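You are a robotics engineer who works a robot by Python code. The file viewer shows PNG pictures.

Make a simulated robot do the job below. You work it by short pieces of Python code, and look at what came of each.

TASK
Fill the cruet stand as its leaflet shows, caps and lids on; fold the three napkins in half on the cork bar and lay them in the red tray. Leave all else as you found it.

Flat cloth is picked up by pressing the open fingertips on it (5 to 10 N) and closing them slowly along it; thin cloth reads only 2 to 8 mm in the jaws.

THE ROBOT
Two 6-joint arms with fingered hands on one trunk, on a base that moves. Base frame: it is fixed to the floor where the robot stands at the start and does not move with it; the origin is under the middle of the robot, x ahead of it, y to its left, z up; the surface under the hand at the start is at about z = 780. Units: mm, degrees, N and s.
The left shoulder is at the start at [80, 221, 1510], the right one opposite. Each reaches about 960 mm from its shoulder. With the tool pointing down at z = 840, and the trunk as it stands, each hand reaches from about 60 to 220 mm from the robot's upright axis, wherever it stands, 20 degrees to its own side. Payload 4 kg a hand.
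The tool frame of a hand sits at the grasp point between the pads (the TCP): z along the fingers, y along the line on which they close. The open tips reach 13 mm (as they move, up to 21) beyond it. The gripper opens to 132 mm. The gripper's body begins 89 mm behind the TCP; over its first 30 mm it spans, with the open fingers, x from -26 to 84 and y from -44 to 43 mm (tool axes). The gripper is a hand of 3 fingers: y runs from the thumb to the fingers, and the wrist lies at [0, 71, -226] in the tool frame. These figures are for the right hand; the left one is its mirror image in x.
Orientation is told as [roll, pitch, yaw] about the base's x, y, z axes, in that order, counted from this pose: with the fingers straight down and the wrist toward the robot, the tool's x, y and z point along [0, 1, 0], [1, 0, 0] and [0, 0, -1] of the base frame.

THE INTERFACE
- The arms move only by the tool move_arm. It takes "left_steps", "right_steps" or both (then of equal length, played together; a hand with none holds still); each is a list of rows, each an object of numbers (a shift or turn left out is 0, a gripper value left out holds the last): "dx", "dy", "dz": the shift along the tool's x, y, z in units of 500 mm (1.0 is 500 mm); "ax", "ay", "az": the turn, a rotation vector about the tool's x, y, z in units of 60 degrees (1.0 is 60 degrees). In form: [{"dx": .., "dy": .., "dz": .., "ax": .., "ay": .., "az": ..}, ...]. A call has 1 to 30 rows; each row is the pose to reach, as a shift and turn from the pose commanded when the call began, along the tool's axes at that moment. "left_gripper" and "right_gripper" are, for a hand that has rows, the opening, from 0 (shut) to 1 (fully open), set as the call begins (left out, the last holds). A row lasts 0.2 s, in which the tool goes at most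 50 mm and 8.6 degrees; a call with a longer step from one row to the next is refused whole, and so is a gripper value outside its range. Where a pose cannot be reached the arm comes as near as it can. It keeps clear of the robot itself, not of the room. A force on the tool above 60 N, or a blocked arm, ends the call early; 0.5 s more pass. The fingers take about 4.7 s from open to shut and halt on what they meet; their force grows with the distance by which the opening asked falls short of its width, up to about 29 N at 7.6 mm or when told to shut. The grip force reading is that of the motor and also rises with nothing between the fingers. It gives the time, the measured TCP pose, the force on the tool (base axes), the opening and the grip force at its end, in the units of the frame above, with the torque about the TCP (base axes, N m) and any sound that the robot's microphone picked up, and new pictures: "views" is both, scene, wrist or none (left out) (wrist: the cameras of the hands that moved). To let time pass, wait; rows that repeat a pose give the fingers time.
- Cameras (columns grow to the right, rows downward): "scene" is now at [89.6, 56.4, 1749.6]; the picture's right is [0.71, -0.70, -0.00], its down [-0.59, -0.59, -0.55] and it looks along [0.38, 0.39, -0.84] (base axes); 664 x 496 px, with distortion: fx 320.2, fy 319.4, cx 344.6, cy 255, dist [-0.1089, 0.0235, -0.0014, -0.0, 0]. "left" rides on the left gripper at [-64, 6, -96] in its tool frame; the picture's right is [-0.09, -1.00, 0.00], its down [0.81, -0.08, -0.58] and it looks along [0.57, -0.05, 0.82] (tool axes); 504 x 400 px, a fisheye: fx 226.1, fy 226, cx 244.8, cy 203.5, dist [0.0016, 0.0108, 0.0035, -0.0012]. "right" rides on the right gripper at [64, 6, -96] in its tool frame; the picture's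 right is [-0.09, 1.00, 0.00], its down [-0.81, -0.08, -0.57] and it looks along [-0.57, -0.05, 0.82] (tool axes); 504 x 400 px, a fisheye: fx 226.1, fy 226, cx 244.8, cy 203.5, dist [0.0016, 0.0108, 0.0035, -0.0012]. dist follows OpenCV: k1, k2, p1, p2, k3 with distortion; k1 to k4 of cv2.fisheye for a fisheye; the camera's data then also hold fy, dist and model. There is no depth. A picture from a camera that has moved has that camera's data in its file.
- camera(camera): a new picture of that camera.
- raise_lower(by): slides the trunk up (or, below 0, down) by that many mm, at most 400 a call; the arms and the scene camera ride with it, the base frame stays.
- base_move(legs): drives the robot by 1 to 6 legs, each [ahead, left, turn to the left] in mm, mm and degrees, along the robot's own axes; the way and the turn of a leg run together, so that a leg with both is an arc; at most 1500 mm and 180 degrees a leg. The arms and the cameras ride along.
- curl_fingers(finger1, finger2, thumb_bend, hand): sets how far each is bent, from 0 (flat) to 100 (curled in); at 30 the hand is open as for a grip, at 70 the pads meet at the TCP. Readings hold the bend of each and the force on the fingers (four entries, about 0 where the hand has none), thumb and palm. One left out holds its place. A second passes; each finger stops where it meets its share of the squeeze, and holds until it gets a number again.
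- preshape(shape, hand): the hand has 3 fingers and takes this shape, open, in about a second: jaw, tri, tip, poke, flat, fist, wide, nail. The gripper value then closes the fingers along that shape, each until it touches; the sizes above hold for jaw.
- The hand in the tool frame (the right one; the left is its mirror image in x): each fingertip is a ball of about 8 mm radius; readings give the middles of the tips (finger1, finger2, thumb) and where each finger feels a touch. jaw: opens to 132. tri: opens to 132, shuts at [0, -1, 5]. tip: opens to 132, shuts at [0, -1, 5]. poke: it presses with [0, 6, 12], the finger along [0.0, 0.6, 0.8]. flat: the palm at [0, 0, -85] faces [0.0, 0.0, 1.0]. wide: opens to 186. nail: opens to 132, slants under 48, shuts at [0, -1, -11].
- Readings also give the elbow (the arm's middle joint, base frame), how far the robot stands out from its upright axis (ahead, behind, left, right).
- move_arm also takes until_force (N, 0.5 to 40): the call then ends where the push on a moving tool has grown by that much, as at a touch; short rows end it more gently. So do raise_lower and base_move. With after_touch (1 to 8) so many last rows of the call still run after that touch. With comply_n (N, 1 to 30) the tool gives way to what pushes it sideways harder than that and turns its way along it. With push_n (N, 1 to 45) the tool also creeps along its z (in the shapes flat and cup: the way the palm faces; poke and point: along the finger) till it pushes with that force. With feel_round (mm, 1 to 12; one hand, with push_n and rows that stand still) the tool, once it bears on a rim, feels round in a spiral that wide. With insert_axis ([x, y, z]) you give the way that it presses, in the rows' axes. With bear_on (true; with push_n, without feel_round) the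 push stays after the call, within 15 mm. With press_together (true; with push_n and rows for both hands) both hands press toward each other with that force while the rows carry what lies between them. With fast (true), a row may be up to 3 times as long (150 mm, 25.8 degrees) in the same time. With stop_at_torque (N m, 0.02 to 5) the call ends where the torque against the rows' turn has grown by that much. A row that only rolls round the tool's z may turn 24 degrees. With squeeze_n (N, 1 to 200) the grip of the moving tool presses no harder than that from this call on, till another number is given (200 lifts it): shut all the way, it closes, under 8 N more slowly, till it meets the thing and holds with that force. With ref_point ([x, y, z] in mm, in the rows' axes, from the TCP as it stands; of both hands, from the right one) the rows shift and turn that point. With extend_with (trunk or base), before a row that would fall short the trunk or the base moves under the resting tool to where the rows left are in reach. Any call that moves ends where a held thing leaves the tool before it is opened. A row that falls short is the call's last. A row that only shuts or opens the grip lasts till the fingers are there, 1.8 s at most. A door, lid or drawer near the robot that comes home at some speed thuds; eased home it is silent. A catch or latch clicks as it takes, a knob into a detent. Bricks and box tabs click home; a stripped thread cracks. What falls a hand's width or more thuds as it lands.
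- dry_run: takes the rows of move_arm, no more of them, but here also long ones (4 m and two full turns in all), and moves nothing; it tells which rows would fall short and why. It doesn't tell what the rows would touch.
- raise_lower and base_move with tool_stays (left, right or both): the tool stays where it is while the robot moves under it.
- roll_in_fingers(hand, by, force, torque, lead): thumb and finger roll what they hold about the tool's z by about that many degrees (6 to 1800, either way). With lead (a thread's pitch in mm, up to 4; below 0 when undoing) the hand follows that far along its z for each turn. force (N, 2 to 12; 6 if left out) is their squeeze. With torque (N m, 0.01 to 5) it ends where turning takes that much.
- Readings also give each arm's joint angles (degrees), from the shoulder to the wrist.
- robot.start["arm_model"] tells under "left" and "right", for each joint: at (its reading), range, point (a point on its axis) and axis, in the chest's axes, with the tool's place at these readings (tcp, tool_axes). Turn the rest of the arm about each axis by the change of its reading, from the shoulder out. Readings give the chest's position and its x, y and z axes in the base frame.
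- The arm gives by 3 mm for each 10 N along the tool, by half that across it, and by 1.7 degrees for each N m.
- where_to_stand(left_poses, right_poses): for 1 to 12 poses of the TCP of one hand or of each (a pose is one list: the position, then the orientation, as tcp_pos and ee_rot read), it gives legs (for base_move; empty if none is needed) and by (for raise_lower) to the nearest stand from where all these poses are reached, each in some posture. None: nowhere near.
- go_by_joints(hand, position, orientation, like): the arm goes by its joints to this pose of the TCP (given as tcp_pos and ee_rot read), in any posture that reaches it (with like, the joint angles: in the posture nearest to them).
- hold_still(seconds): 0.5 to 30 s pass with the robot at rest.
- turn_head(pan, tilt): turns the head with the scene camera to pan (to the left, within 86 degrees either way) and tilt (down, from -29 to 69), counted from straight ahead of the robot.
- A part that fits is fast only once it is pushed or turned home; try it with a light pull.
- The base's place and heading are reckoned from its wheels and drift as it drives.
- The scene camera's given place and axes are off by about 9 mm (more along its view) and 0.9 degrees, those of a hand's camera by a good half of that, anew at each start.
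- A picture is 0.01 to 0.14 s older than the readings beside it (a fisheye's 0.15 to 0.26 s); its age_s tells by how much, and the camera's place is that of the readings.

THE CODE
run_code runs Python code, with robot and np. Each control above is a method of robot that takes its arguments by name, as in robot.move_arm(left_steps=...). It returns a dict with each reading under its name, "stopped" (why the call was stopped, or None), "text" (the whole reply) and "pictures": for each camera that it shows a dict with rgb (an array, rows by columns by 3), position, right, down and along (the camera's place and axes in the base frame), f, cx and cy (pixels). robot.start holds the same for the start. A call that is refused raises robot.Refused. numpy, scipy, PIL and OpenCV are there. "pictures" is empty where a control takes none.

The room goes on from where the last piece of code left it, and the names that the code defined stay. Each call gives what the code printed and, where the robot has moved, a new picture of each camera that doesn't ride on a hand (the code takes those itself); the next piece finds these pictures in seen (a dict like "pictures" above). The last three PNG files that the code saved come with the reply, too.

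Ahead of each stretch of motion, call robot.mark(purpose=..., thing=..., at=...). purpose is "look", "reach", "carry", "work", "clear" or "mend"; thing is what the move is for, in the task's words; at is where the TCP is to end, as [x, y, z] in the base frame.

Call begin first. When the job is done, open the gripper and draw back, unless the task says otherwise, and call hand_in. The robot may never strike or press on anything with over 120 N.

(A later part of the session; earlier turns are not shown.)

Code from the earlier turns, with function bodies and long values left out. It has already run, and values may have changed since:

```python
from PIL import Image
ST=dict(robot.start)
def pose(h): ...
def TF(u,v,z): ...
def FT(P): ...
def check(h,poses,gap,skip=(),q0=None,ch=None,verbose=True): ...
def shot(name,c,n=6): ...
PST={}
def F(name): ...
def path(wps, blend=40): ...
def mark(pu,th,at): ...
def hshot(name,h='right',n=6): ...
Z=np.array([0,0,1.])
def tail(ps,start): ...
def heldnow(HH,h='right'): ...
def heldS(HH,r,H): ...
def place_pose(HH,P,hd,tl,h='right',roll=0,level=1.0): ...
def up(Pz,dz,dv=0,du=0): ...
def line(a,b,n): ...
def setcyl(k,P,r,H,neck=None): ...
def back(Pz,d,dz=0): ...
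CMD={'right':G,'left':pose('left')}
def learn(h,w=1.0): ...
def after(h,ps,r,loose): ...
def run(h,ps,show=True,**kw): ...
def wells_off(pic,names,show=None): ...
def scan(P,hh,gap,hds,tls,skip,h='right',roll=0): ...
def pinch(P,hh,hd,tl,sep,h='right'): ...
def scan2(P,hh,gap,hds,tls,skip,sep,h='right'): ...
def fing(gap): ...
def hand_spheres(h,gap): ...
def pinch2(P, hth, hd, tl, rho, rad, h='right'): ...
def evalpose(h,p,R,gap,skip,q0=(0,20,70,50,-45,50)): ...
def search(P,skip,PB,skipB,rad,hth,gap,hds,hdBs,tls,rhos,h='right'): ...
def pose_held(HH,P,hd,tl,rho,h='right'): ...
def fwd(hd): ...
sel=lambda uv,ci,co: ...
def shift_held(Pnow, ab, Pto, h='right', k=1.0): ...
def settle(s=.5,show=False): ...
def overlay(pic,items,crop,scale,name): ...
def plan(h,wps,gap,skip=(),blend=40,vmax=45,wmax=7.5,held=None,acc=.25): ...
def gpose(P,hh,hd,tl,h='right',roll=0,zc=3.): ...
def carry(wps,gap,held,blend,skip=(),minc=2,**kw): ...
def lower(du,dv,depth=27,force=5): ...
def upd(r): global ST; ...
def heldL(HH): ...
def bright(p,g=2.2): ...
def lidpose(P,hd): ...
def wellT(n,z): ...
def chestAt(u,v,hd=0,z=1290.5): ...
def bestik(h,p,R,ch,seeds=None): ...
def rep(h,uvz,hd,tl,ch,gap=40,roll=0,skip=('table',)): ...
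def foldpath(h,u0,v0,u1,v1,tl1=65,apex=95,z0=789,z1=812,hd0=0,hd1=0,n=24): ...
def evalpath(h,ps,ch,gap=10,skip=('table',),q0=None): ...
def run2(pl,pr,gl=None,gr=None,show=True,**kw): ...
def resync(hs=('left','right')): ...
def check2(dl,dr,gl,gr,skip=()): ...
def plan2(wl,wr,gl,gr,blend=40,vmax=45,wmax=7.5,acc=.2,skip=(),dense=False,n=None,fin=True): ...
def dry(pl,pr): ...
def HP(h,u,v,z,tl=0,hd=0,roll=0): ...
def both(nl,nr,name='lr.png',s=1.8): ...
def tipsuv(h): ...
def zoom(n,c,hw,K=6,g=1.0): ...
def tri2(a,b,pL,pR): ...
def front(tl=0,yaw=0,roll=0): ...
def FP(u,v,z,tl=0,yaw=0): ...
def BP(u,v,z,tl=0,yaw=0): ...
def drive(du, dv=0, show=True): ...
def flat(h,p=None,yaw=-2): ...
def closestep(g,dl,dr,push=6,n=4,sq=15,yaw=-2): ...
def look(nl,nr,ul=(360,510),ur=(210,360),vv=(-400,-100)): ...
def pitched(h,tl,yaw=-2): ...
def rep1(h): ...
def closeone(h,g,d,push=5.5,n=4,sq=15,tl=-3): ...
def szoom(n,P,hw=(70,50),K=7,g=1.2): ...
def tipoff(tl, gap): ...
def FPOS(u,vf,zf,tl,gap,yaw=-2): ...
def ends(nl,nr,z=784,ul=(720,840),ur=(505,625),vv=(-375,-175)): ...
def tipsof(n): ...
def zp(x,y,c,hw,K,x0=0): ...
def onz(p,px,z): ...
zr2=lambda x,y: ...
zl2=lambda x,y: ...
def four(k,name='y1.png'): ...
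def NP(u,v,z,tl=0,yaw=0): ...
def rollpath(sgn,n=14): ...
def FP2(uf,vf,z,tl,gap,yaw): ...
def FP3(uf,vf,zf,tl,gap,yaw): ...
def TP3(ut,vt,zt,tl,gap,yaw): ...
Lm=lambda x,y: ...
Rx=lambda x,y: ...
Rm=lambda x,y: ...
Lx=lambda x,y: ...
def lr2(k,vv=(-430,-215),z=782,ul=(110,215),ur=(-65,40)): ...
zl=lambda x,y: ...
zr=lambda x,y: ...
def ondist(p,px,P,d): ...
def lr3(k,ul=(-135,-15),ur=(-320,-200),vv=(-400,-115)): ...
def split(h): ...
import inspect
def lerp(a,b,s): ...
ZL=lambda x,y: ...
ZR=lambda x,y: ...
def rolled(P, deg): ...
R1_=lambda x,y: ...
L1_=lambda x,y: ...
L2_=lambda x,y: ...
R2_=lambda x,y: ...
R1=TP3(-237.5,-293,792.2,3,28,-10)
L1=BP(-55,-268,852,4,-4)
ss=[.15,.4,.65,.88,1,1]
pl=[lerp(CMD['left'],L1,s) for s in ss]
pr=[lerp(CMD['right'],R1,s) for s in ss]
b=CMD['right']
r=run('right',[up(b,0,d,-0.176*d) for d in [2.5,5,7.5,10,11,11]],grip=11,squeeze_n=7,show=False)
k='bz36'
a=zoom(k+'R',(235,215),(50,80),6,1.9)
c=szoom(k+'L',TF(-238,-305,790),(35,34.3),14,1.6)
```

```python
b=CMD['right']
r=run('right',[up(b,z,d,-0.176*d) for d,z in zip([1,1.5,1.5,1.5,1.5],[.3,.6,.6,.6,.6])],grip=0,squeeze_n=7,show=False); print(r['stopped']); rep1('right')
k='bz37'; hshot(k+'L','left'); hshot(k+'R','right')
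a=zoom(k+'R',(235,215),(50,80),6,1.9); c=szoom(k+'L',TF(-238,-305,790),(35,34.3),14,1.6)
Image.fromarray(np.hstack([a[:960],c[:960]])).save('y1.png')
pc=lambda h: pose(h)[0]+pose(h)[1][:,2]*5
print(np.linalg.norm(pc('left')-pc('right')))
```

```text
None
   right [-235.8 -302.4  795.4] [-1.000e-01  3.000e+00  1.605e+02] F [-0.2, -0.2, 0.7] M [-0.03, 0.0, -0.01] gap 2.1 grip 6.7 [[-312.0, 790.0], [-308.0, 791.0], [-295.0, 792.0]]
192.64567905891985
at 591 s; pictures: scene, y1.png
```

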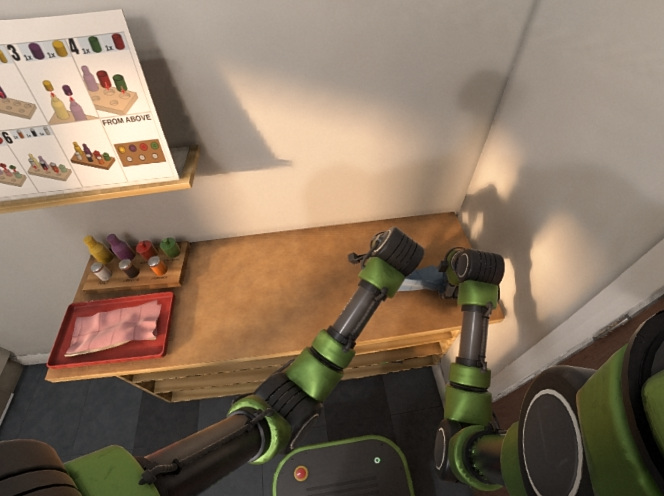

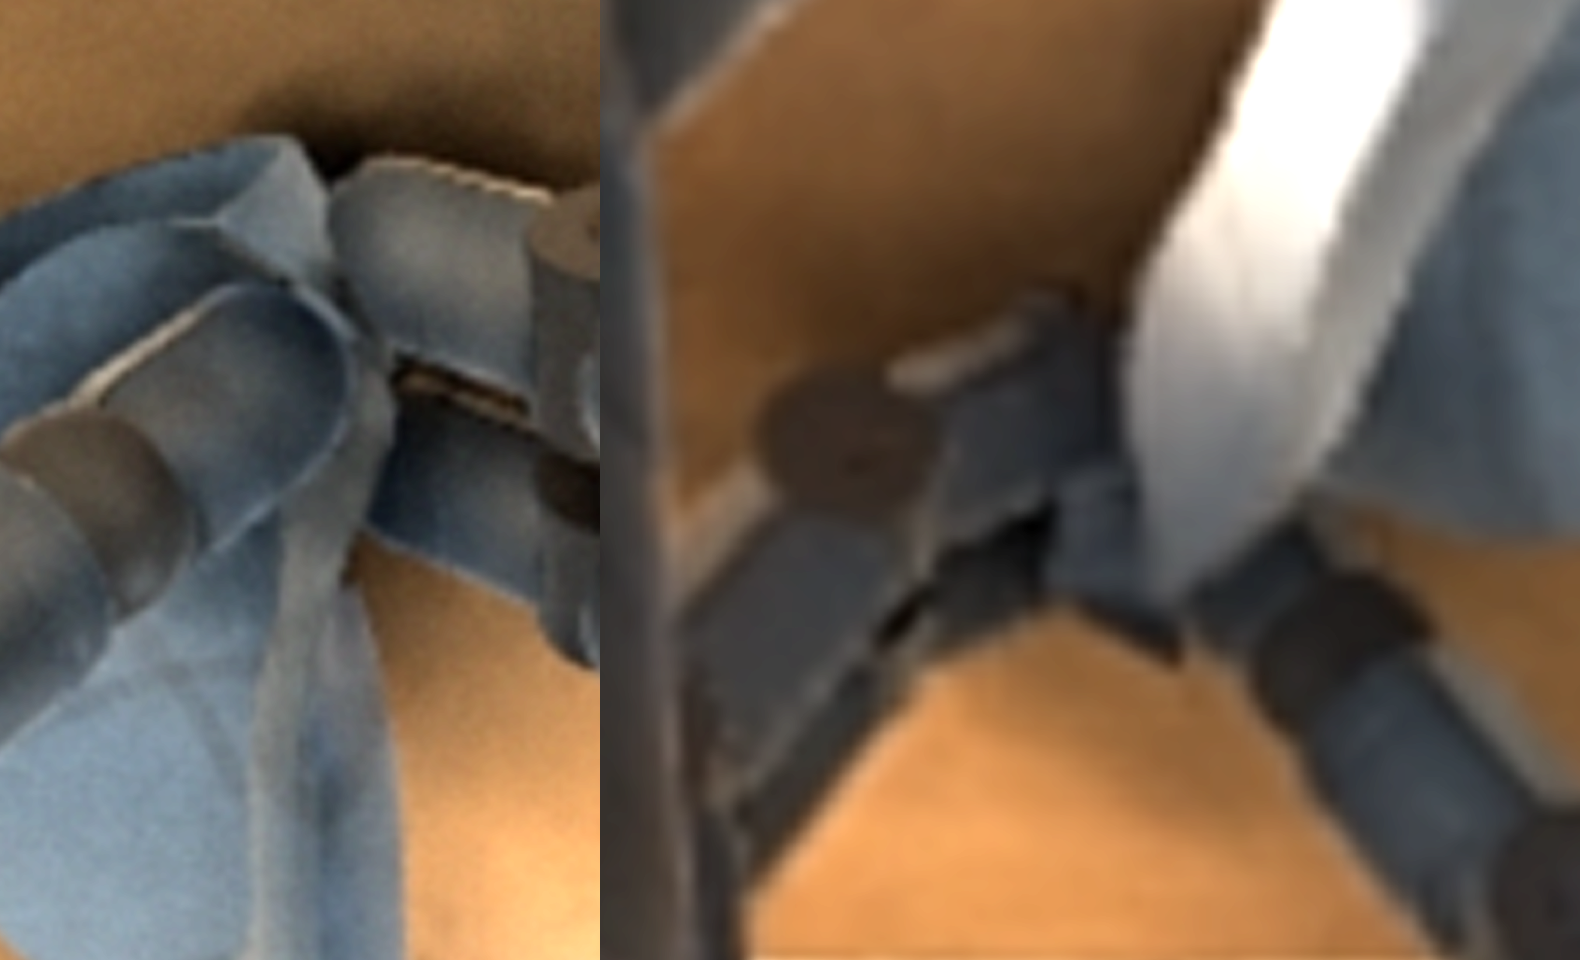

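```python
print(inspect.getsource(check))
for n in ['OBST','BOXES','OBS','ROOM']:
    if n in globals(): print(n,globals()[n])
print({k_:v for k_,v in ST.items() if 'chest' in k_ or 'robot' in k_})
print([ (n,FT(np.r_[PST[n]['robot x, y, heading'][:2],0]).round(0).tolist(), FT(np.array(PST[n]['left_tcp_pos'])).round(0).tolist()) for n in PST if n.endswith('L') and FT(np.array(PST[n]['left_tcp_pos']))[0]>700][-12:])
```

```text
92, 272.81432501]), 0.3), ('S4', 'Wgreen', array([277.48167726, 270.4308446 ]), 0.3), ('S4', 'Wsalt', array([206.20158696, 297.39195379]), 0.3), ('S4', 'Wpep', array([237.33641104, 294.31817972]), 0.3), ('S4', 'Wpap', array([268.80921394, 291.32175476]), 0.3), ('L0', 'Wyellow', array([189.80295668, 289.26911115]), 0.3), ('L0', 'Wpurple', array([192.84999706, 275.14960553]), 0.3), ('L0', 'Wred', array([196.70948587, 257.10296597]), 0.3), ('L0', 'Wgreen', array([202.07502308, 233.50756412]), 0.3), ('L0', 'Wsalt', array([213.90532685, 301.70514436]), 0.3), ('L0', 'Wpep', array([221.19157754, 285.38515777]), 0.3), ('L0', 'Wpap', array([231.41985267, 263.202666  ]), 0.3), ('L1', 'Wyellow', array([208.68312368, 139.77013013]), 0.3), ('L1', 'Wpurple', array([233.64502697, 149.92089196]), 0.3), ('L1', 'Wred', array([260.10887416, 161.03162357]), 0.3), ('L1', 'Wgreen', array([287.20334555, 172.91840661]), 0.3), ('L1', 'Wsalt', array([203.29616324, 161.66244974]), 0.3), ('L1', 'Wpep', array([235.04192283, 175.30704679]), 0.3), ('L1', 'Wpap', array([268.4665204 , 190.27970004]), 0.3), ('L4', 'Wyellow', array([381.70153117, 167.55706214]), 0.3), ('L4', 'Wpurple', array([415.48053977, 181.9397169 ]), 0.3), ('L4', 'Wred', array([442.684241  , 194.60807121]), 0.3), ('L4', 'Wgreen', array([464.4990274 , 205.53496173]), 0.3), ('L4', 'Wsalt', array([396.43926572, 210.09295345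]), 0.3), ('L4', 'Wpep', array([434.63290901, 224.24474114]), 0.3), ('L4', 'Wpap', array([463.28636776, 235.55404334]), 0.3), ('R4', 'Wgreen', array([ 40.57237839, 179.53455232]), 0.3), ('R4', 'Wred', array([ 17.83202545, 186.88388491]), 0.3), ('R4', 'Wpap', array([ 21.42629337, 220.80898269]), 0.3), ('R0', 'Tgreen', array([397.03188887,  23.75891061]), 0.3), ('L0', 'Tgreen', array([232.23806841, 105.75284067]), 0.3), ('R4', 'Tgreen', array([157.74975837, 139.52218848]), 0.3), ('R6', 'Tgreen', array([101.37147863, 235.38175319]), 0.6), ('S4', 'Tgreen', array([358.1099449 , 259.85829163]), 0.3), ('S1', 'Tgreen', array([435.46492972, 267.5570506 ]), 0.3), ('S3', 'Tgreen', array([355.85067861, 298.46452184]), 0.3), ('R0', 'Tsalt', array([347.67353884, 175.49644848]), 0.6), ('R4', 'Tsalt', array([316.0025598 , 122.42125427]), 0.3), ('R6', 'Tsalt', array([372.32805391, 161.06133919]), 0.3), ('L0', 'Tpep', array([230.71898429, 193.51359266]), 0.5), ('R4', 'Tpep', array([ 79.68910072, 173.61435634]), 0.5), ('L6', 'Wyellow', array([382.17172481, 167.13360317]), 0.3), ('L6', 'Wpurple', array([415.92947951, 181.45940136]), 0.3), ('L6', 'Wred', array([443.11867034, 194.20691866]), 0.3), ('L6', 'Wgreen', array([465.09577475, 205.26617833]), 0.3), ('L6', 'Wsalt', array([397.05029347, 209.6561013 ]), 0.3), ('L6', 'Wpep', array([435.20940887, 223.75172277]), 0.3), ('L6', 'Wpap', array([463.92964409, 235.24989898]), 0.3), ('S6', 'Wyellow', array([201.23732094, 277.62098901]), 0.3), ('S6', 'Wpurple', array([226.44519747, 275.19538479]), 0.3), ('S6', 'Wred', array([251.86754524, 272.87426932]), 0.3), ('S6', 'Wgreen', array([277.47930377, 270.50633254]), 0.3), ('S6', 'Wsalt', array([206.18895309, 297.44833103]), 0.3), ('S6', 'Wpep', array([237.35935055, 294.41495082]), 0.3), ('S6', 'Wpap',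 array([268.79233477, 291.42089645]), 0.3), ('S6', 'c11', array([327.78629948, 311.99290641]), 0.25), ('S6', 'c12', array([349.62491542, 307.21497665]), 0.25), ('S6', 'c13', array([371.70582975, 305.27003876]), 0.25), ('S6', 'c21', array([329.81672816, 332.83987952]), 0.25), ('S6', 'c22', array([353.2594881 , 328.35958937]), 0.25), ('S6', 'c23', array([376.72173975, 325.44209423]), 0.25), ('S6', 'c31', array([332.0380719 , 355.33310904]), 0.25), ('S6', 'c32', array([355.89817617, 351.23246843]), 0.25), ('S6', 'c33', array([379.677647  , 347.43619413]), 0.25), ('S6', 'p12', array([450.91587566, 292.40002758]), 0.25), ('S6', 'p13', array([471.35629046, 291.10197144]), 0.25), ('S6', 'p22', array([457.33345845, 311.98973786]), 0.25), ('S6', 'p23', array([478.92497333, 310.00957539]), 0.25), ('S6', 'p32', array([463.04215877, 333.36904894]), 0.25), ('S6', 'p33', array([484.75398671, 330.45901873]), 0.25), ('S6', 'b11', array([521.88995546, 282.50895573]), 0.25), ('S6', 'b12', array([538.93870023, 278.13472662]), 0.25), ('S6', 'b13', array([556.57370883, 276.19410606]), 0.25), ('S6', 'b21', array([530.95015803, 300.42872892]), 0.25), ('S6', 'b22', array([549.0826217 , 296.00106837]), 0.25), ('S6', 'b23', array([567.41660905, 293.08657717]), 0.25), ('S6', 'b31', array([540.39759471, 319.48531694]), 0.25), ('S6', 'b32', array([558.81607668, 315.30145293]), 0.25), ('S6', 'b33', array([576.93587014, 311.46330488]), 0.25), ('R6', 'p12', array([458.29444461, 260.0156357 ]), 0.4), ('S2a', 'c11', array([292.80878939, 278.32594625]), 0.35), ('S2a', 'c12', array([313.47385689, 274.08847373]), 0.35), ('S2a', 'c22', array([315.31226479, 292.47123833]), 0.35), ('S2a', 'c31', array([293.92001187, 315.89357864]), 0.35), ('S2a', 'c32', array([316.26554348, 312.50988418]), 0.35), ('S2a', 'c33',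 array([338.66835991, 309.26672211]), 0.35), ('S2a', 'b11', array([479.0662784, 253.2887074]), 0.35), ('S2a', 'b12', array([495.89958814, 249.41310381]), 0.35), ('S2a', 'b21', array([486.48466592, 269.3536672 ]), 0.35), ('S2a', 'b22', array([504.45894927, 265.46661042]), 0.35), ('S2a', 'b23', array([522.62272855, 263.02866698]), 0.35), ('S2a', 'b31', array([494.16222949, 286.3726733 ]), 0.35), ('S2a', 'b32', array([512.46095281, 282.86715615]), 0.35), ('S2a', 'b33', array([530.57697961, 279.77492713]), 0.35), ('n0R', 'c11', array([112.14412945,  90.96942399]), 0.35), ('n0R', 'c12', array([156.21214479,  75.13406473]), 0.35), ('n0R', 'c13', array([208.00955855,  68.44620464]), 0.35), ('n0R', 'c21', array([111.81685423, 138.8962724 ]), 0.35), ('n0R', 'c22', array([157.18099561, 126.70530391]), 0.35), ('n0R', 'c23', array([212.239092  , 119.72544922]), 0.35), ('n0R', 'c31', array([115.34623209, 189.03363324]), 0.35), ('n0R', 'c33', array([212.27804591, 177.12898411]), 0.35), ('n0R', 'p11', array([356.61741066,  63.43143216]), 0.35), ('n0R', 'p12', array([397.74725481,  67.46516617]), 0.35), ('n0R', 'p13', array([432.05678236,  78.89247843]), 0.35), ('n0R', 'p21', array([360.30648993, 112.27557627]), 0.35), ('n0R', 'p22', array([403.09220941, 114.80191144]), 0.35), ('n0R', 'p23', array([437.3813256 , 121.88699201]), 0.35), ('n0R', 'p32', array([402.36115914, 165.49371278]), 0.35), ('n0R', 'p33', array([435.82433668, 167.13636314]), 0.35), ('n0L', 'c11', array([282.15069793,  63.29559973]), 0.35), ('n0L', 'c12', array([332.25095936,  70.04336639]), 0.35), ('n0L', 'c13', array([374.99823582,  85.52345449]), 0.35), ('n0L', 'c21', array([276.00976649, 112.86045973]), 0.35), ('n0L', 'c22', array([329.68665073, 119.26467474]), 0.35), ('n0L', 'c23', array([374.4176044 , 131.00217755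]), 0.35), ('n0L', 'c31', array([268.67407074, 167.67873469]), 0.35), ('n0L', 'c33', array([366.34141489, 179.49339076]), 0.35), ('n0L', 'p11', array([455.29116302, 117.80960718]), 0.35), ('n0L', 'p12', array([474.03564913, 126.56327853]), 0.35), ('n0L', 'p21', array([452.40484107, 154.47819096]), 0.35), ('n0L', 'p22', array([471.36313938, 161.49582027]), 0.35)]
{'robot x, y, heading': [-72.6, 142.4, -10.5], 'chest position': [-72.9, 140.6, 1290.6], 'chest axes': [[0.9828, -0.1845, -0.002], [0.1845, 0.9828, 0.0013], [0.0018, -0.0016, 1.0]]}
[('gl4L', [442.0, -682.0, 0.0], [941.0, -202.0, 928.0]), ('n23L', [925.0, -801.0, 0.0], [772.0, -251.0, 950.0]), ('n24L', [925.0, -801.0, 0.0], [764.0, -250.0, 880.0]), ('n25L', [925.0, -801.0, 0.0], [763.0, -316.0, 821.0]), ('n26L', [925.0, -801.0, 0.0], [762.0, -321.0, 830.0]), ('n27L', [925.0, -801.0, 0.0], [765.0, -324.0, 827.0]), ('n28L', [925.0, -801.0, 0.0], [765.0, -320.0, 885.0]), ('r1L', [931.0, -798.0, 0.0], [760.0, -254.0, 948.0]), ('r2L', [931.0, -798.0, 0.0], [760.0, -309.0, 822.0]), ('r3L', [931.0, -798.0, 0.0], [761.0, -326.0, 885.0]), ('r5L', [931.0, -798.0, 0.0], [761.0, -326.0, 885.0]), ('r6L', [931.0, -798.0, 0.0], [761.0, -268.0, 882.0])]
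at 591 s; pictures: none, as the robot has not moved
```

```python
resync(('right',))
uL,uR=-44,-237.5
wl=[BP(-50,-265,872,7,-4),BP(-45.5,-258,912,14,-3),BP(uL,-252,950,22,-2)]
wr=[rolled(BP(-237.5,-286,845,7,-7),-1),rolled(BP(-238,-267,902,14,-4),-3),rolled(BP(uR,-255,949,22,-2),-4)]
dl=path([CMD['left']]+wl,30); dr=path([CMD['right']]+wr,30)
# sample both by the same parameter so the spacing stays put
def by_s(ws,h,n):
    W=[CMD[h]]+ws; out=[]
    for i in range(1,n+1):
        x=i/n; s=(3*x*x-2*x**3)*0.6+0.4*x; t=s*(len(W)-1); j=min(int(t),len(W)-2); out.append(lerp(W[j],W[j+1],t-j))
    return out
pl=by_s(wl,'left',10); pr=by_s(wr,'right',10)
check2([CMD['left']]+pl,[CMD['right']]+pr,7,3)
print([round(float(np.linalg.norm(a[0]+a[1][:,2]*5-b[0]-b[1][:,2]*5)),1) for a,b in zip(pl,pr)])
```

```text
left 19 rows; ik err 0.0 clear [('table', 59), ('wall', 215), ('side', 271), ('shelf', 345)] q end [-50.0, 25.0, 100.0, -43.0, -78.0, -141.0] min|j6| 78.0 margin 31 max dq 1.1
right 19 rows; ik err 0.0 clear [('table', 3), ('side', 52), ('wall', 220), ('shelf', 565)] q end [21.0, 5.0, 130.0, 16.0, -74.0, 163.0] min|j6| 71.0 margin 3 max dq 0.9
 arm gap 65.2
[191.9, 191.1, 190.7, 190.9, 191.7, 192.8, 193.3, 193.5, 193.7, 193.8]
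at 591 s; pictures: none, as the robot has not moved
```

```python
mark('carry','blue napkin',pl[-1][0])
r=run2(pl,pr,show=False); print(r['stopped']); rep1('left'); rep1('right')
k='bz38'; hshot(k+'L','left'); hshot(k+'R','right'); hshot(k+'L','left'); hshot(k+'R','right'); both(k+'L',k+'R')
a=zoom(k+'L',(252,215),(85,120),4.2,1.5); b=zoom(k+'R',(250,225),(85,120),4.2,1.6)
Image.fromarray(np.hstack([a,b])).save('y1.png')
shot(k+'S','scene',6); Image.fromarray(szoom(k+'S',TF(-140,-250,890),(80,60),8,1.3)).save('s.png')
```

```text
None
   left [ -44.4 -251.9  950.5] [  0.2  22.1 168.5] F [1.5, -2.0, -1.1] M [0.25, 0.06, 0.12] gap 6.4 grip 6.8 [[-259.0, 943.0], [-260.0, 944.0], [-246.0, 951.0]]
   right [-237.5 -255.2  949.3] [  4.3  22.  169.8] F [-0.4, -0.6, -0.9] M [0.03, -0.14, 0.04] gap 2.2 grip 6.9 [[-261.0, 944.0], [-261.0, 942.0], [-249.0, 949.0]]
at 594 s; pictures: scene, lr.png, y1.png, s.png
```

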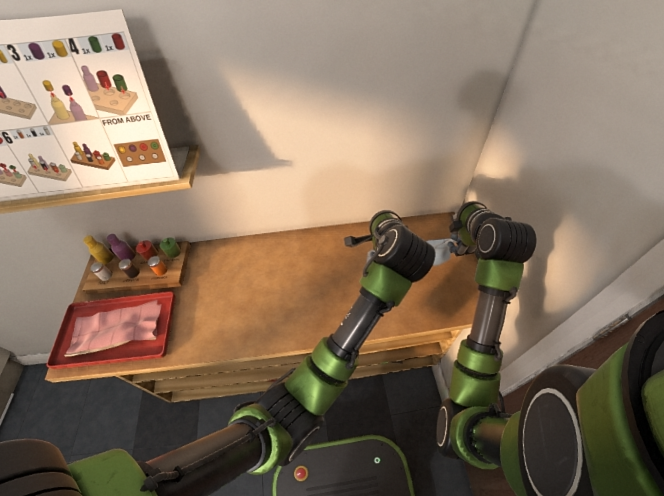

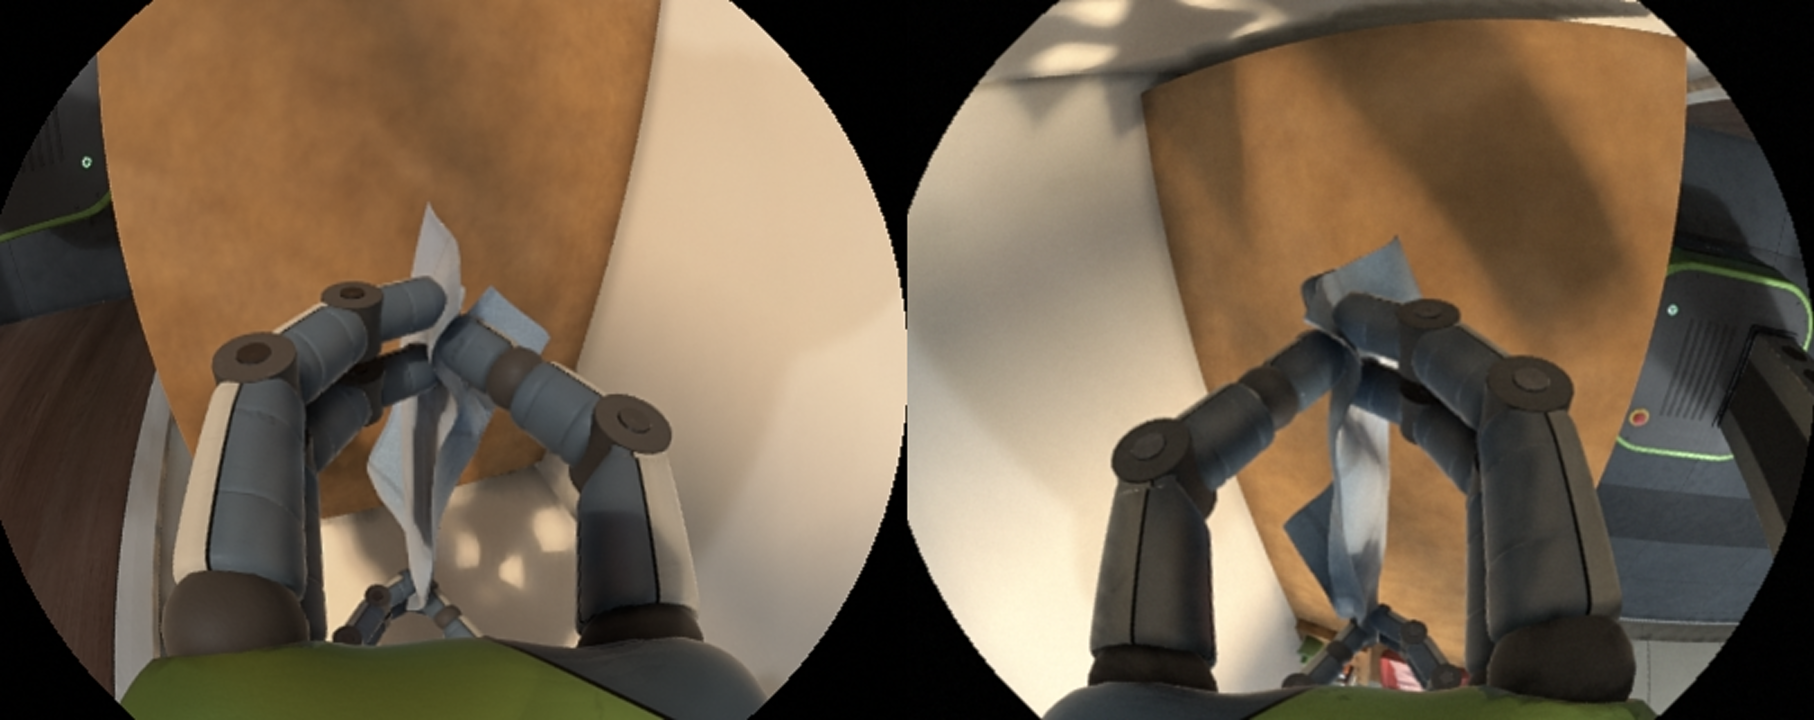

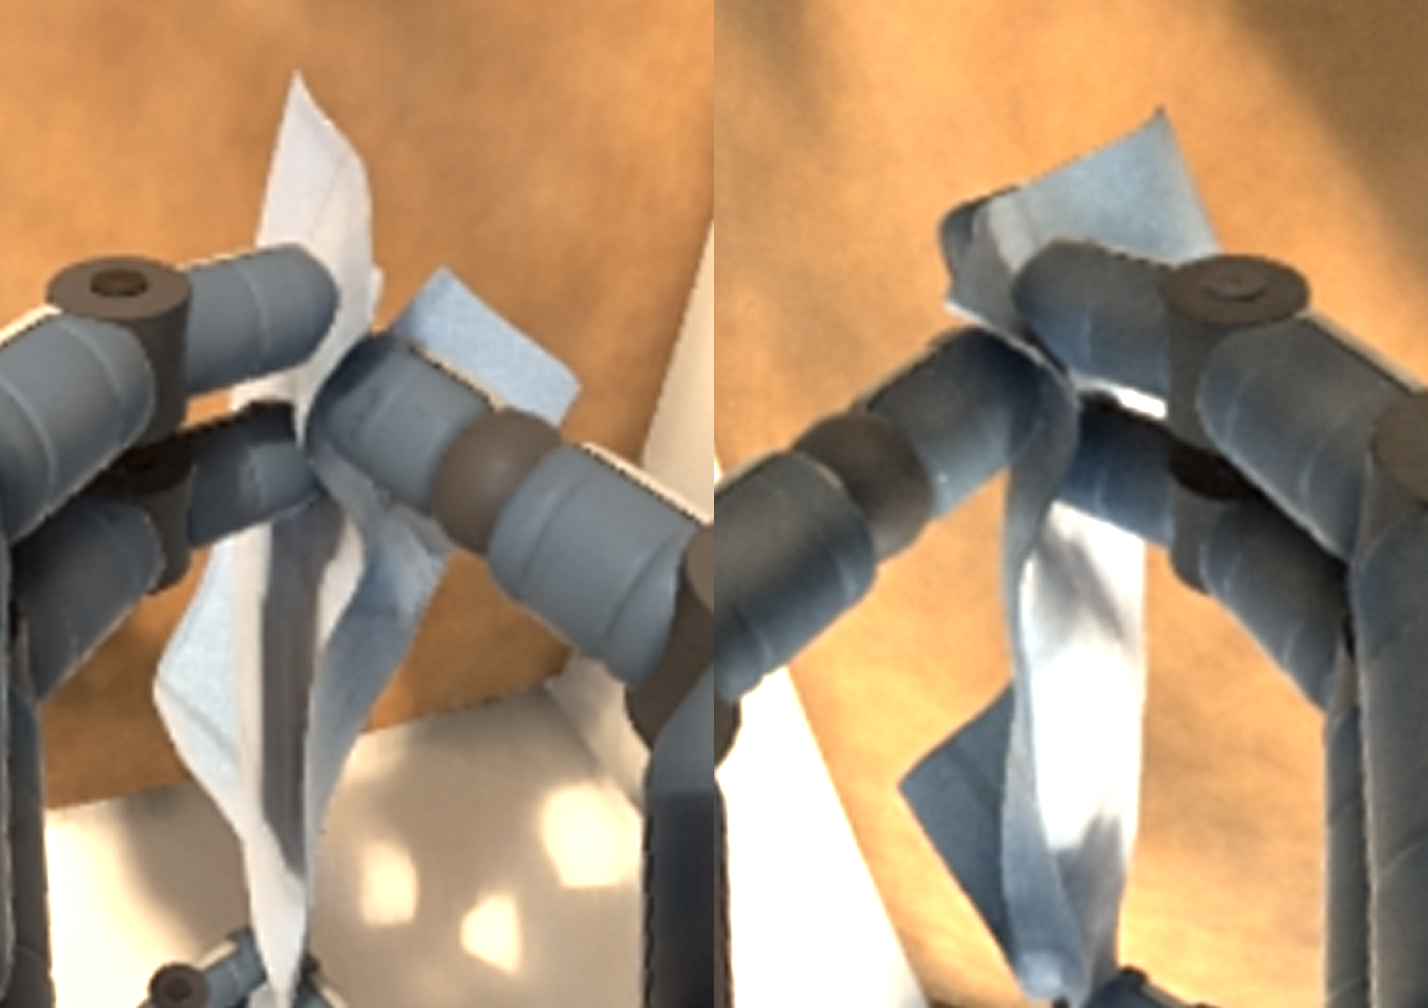

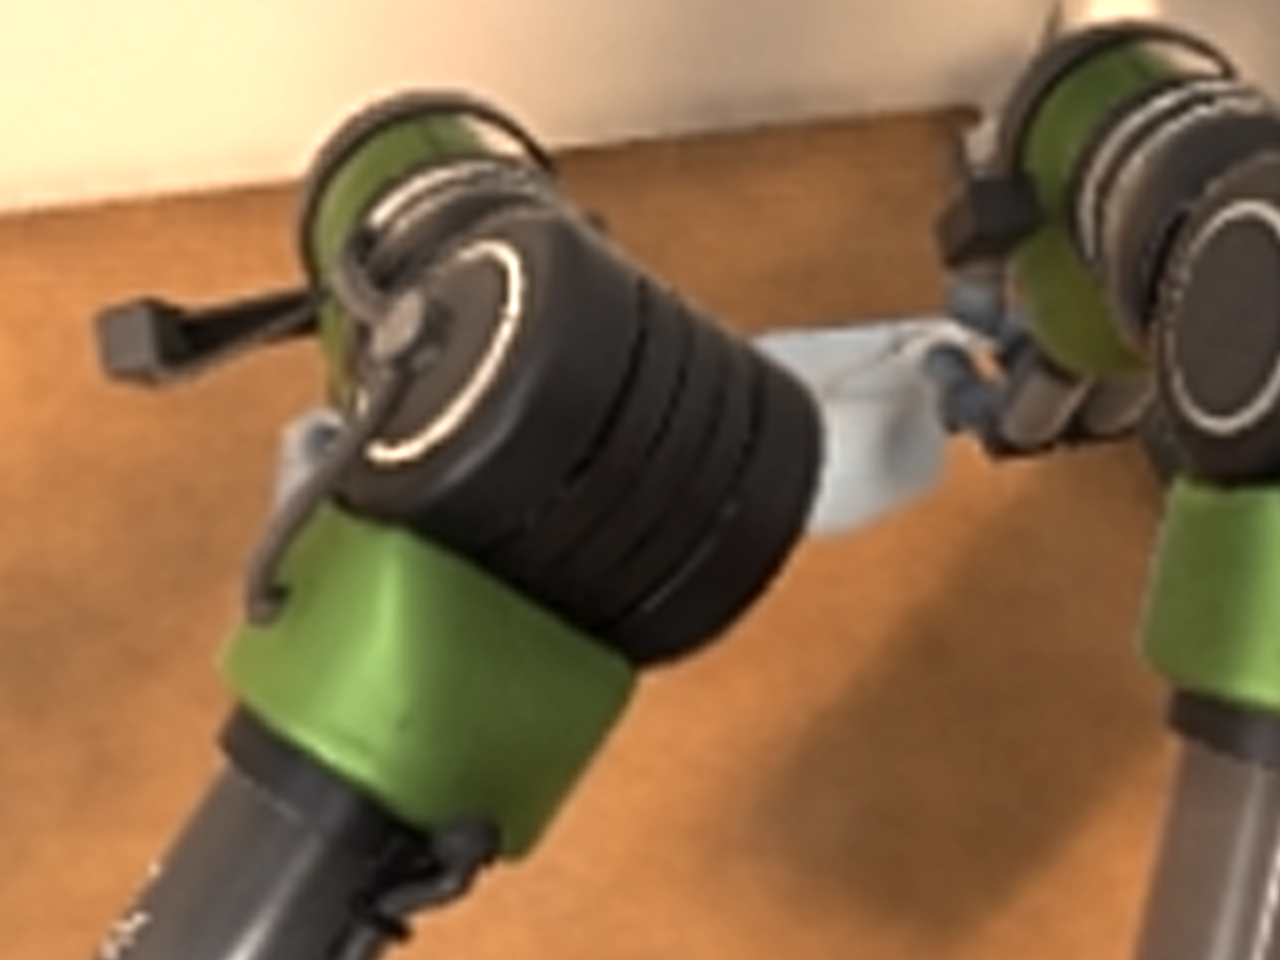

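```python
pL,pR=F(k+'L'),F(k+'R')
ZL=lambda x,y: zp(x,y,(252,215),(85,120),4.2); ZR=lambda x,y: zp(x,y,(250,225),(85,120),4.2,714)
print(FT(pc('left')),FT(pc('right')))
print('near L corner',ondist(pL,ZL(296,70),pc('left'),111))
print('far L corner',ondist(pL,ZL(443,267),pc('left'),111))
print('far flute',tri2(ZL(580,385),ZR(900,785),pL,pR))
print('near R corner',ondist(pR,ZR(1162,108),pc('right'),111))
print('near flute',[ondist(pL,ZL(157,690),pc('right'),d) for d in(105,115)])
# compare with how the pink and cream napkins hung before their lay-down
both('r1L','r1R','lr.png',1.6); both('n23L','n23R','y1.png',1.6)
```

```text
[ -44.4 -250.   945.9] [-237.9 -253.3  944.7]
near L corner [ -26.9 -216.5  841.5]
far L corner [ -71.4 -183.2  861.5]
far flute (array([ -75.8, -177.7,  910.5]), 1.8)
near R corner [-246.8 -242.1  834.6]
near flute [array([-224.6, -254.4,  840.5]), array([-237.9, -252.2,  829.7])]
at 594 s; pictures: lr.png, y1.png
```

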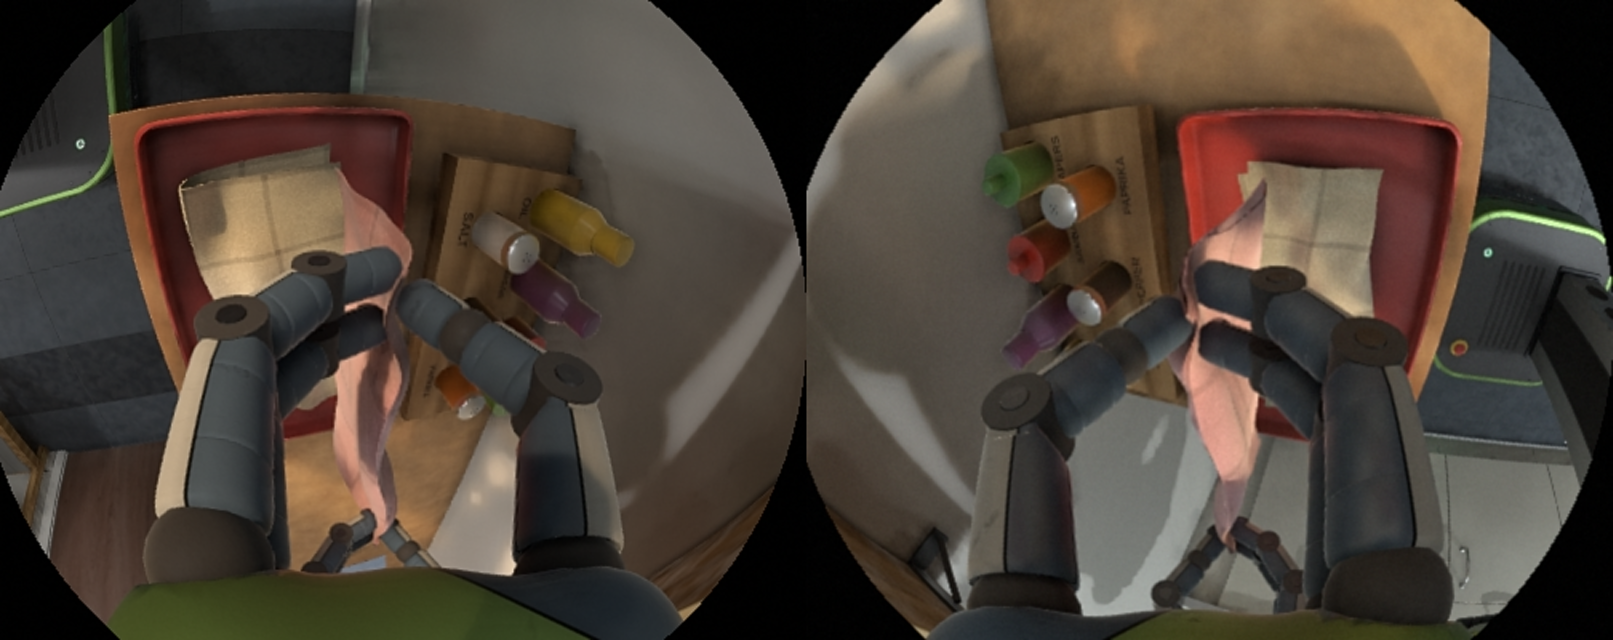

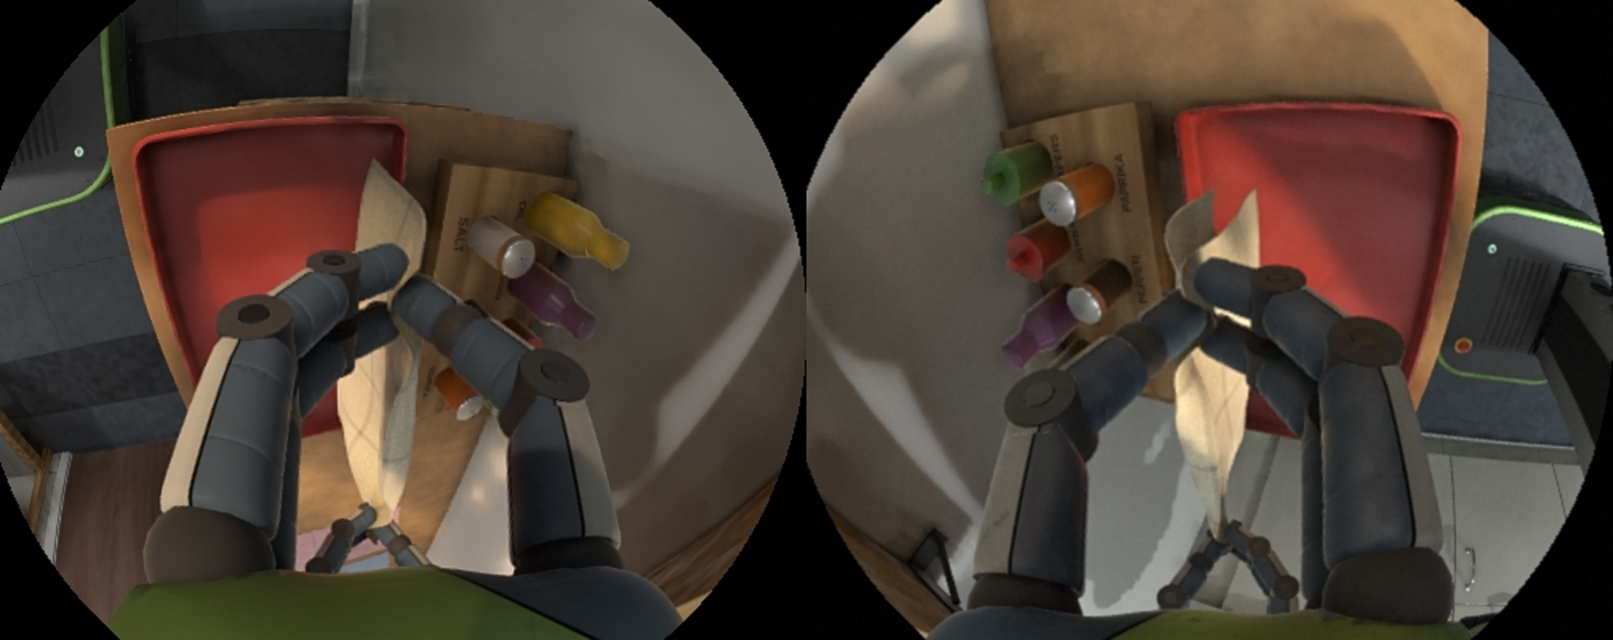

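```python
for nm,c,f in [('bz24',(500,297),((612,440),(838,820))),('bz26',(440,226),((598,330),(876,808))),('bz27',(422,261),((585,345),(884,793)))]:
    S=PST[nm+'L']; p=np.array(S['left_tcp_pos'])-Z*5
    z1=lambda x,y: zp(x,y,(262,215),(75,120),4.5); z2=lambda x,y: zp(x,y,(240,225),(75,120),4.5,675)
    print(nm,'corner rel',(ondist(F(nm+'L'),z1(*c),p,111)-FT(p)).round(0),'flute rel',(tri2(z1(*f[0]),z2(*f[1]),F(nm+'L'),F(nm+'R'))[0]-FT(p)).round(0), (ondist(F(nm+'L'),z1(*f[0]),p,113)-FT(p)).round(0))
print((ondist(pL,ZL(443,267),pc('left'),111)-FT(pc('left'))).round(0),(ondist(pL,ZL(580,385),pc('left'),113)-FT(pc('left'))).round(0))
k='bz39'; hshot(k+'L','left',12)
Image.fromarray(zoom(k+'L',(262,215),(45,50),10,1.7)).save('y1.png')
```

```text
bz24 corner rel [-19.  64. -89.] flute rel [-30.  78. -51.] [-37.  86. -62.]
bz26 corner rel [-14.  49. -99.] flute rel [-22.  71. -62.] [-30.  79. -75.]
bz27 corner rel [ -14.   44. -101.] flute rel [-23.  69. -68.] [-28.  76. -79.]
[-27.  67. -84.] [-45.  90. -52.]
at 594 s; pictures: y1.png
```

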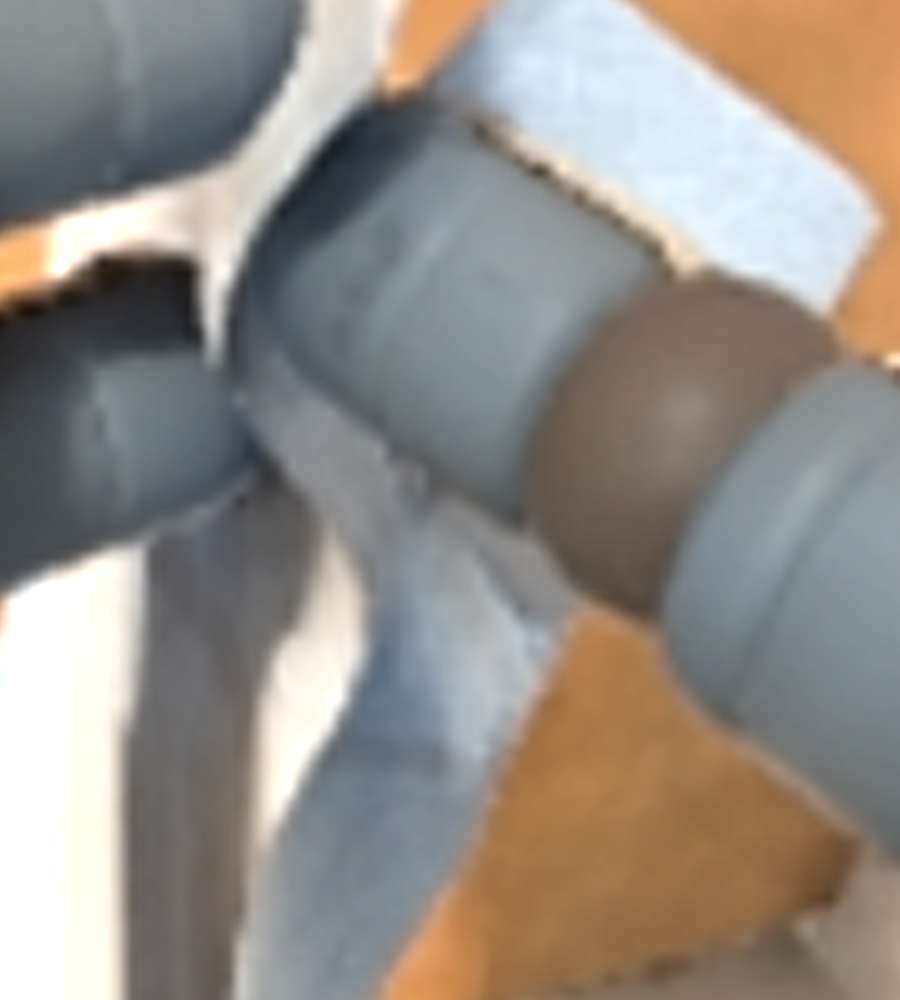

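```python
mark('carry','blue napkin',TF(762,-252,950))
r=drive(804)
k='bt1'; hshot(k+'L','left'); hshot(k+'R','right'); both(k+'L',k+'R')
ends(k+'L',k+'R',z=810,ul=(705,840),ur=(490,625),vv=(-385,-170))
```

```text
None base [ 912.9 -792.8    0. ] -0.9126140404814826
t=599.2 stopped=None
 left: uvz [ 735.7 -245.3  950.5] rot [0.2, 22.0, 168.2] F [1.5, -1.9, -2.3] M [0.22, -0.03, 0.14] gap 6.4 grip 7.4 tips [[-12.5, 9.3, 4.2], [11.9, 9.5, 3.1], [0.0, -5.7, 1.8]] ff [0.0, 0.1, 0.0, 0.0, 0.0, 0.1] q [-50.1, 25.4, 0.0, 99.8, -43.0, -78.2, -140.6]
 right: uvz [ 542.4 -249.7  949.1] rot [4.3, 22.0, 169.5] F [0.0, 0.0, -0.5] M [-0.04, -0.06, -0.02] gap 2.2 grip 6.7 tips [[12.2, 7.0, 4.0], [-11.1, 7.6, 3.4], [-0.6, -5.5, 2.1]] ff [0.0, 0.1, 0.0, 0.1, 0.1, 0.1] q [20.7, 4.7, 0.0, 129.7, 15.9, -73.9, 162.7] 
 []
at 599 s; pictures: scene, lr.png, o1.png
```

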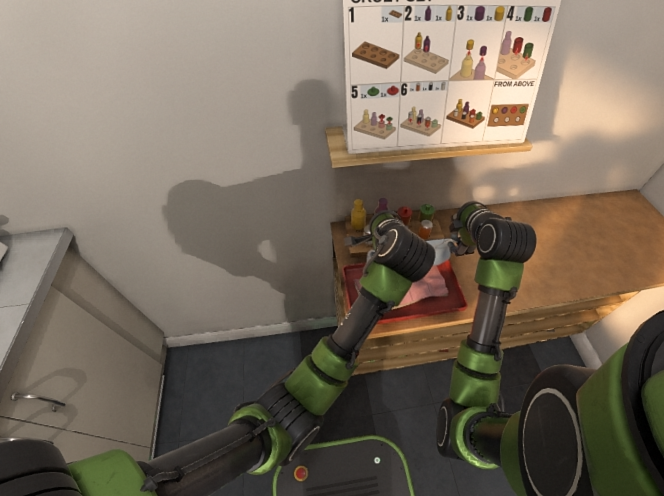

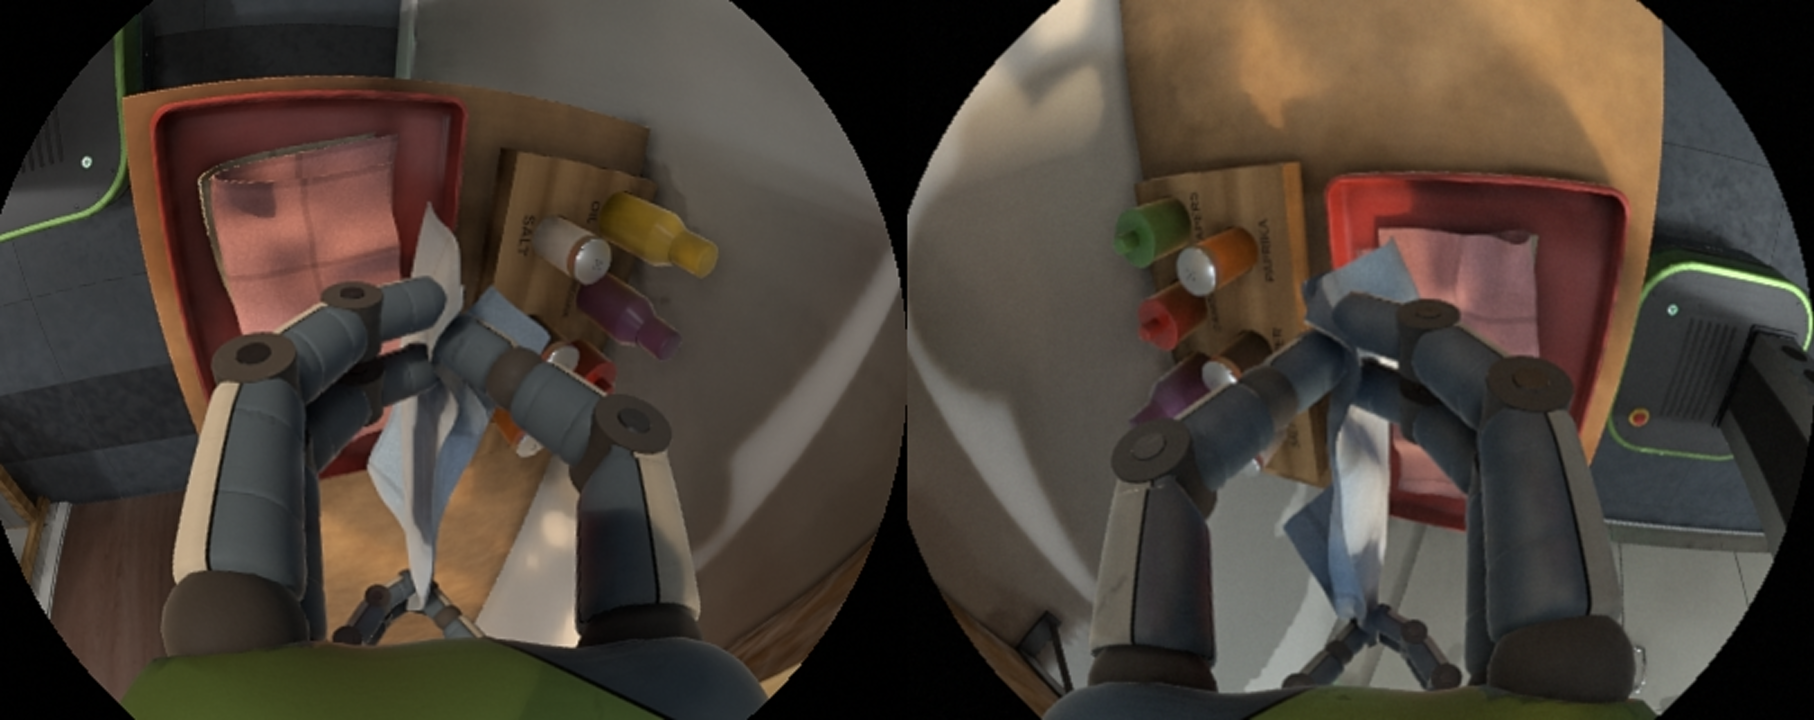

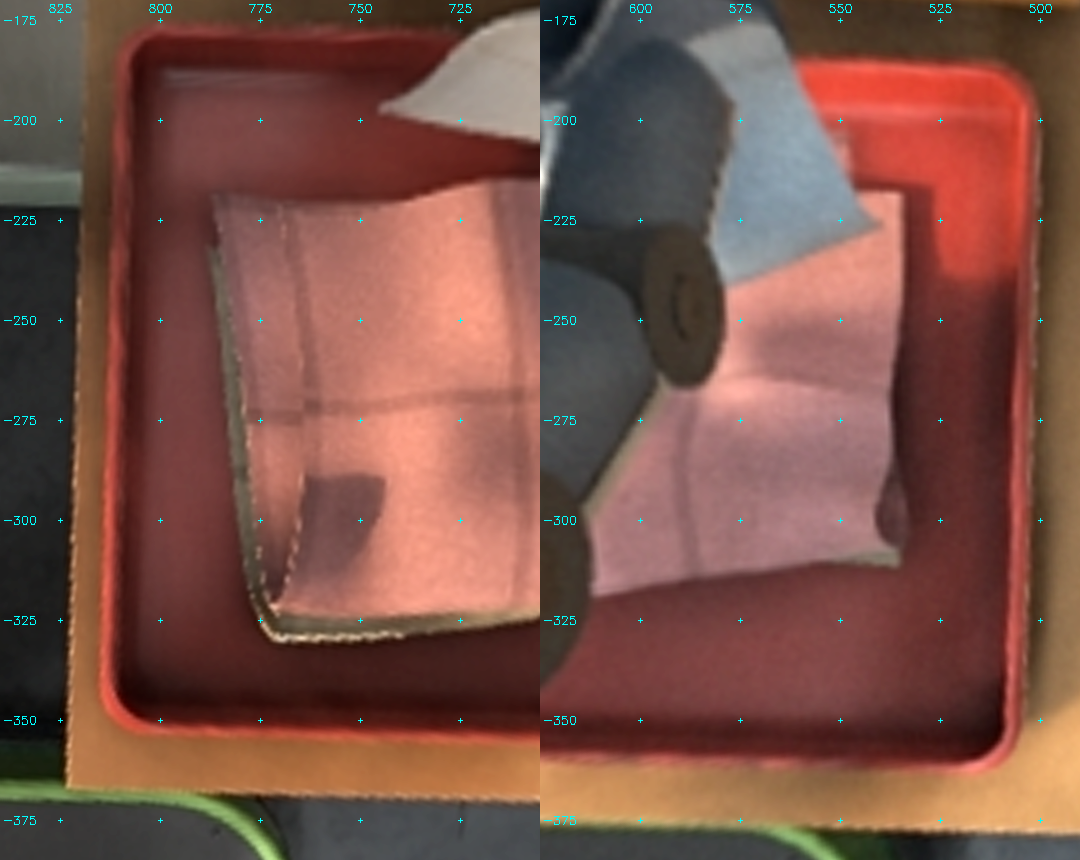

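```python
LR=[(741,-244,944,22),(749,-241,931,22),(755,-238,916,22),(756,-237,903,22),(756,-238,892,22),(756,-241,881,23),(756,-247,870,24),(756,-255,859,26),(756,-265,848,28),(756,-277,838,31),(756,-288,831,33),(756,-296,827,35),(756,-299,826,36)]
RR=[(-246,943,22,-4),(-236,930,21,-4),(-224,915,20,-4),(-217,902,19,-4),(-215,891,19,-4),(-220,880,20,-4),(-231,869,21,-3.5),(-245,858,23,-3),(-261,847,26,-3),(-277,837,30,-2.5),(-292,830,33,-2),(-303,826,35,-2),(-306,825,36,-2)]
pl=[BP(u,v,z,t,-3) for u,v,z,t in LR]
pr=[rolled(BP(l[0]-np.sqrt(193.3**2-(l[1]-v)**2),v,z,t,-3),ro) for l,(v,z,t,ro) in zip(LR,RR)]
check2([CMD['left']]+pl,[CMD['right']]+pr,7,3)
print([round(float(np.linalg.norm(a[0]+a[1][:,2]*5-b[0]-b[1][:,2]*5)),1) for a,b in zip(pl,pr)])
print(FT(CMD['left'][0]),FT(CMD['right'][0]))
```

```text
left 23 rows; ik err 0.0 clear [('trN', 12), ('table', 28), ('trL', 42), ('trF', 62)] q end [-58.0, 7.0, 97.0, -66.0, -62.0, -114.0] min|j6| 62.0 margin 31 max dq 3.0
right 23 rows; ik err 0.0 clear [('trN', 9), ('trR', 23), ('table', 28), ('trF', 55)] q end [26.0, -21.0, 124.0, 41.0, -36.0, 136.0] min|j6| 36.0 margin 6 max dq 5.3
 arm gap 65.9
[193.6, 193.6, 193.6, 193.6, 193.6, 193.6, 193.6, 193.5, 193.5, 193.5, 193.4, 193.4, 193.4]
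[ 735.7 -245.3  950.5] [ 542.4 -249.7  949.1]
at 599 s; pictures: none, as the robot has not moved
```

```python
cands=[n for n,v in globals().items() if isinstance(v,(dict,list)) and 'trN' in str(list(v.keys()) if isinstance(v,dict) else [x[0] if isinstance(x,(tuple,list)) and len(x) else None for x in v[:40]])]
print(cands)
for n in cands: print(n,str(globals()[n])[:1500])
```

```text
['BOX']
BOX {'wall': [-2000, 3000, 2, 200, 0, 2500], 'shelf': [352, 835, -138, 0, 1104, 1124], 'leaf': [375, 800, -125, 0, 1116, 1250], 'leaf2': [375, 800, -65, 0, 1250, 1400], 'table': [-365, 835, -402, 0, 650, 779], 'stand': [500.5, 793, -161, 0, 779, 805.5], 'side': [-600, -375, -900, 100, 0, 2500], 'trN': [514, 825, -367, -360, 779, 810], 'trF': [514, 825, -193, -186, 779, 810], 'trL': [819, 825, -367, -186, 779, 810], 'trR': [514, 520, -367, -186, 779, 810]}
at 599 s; pictures: none, as the robot has not moved
```

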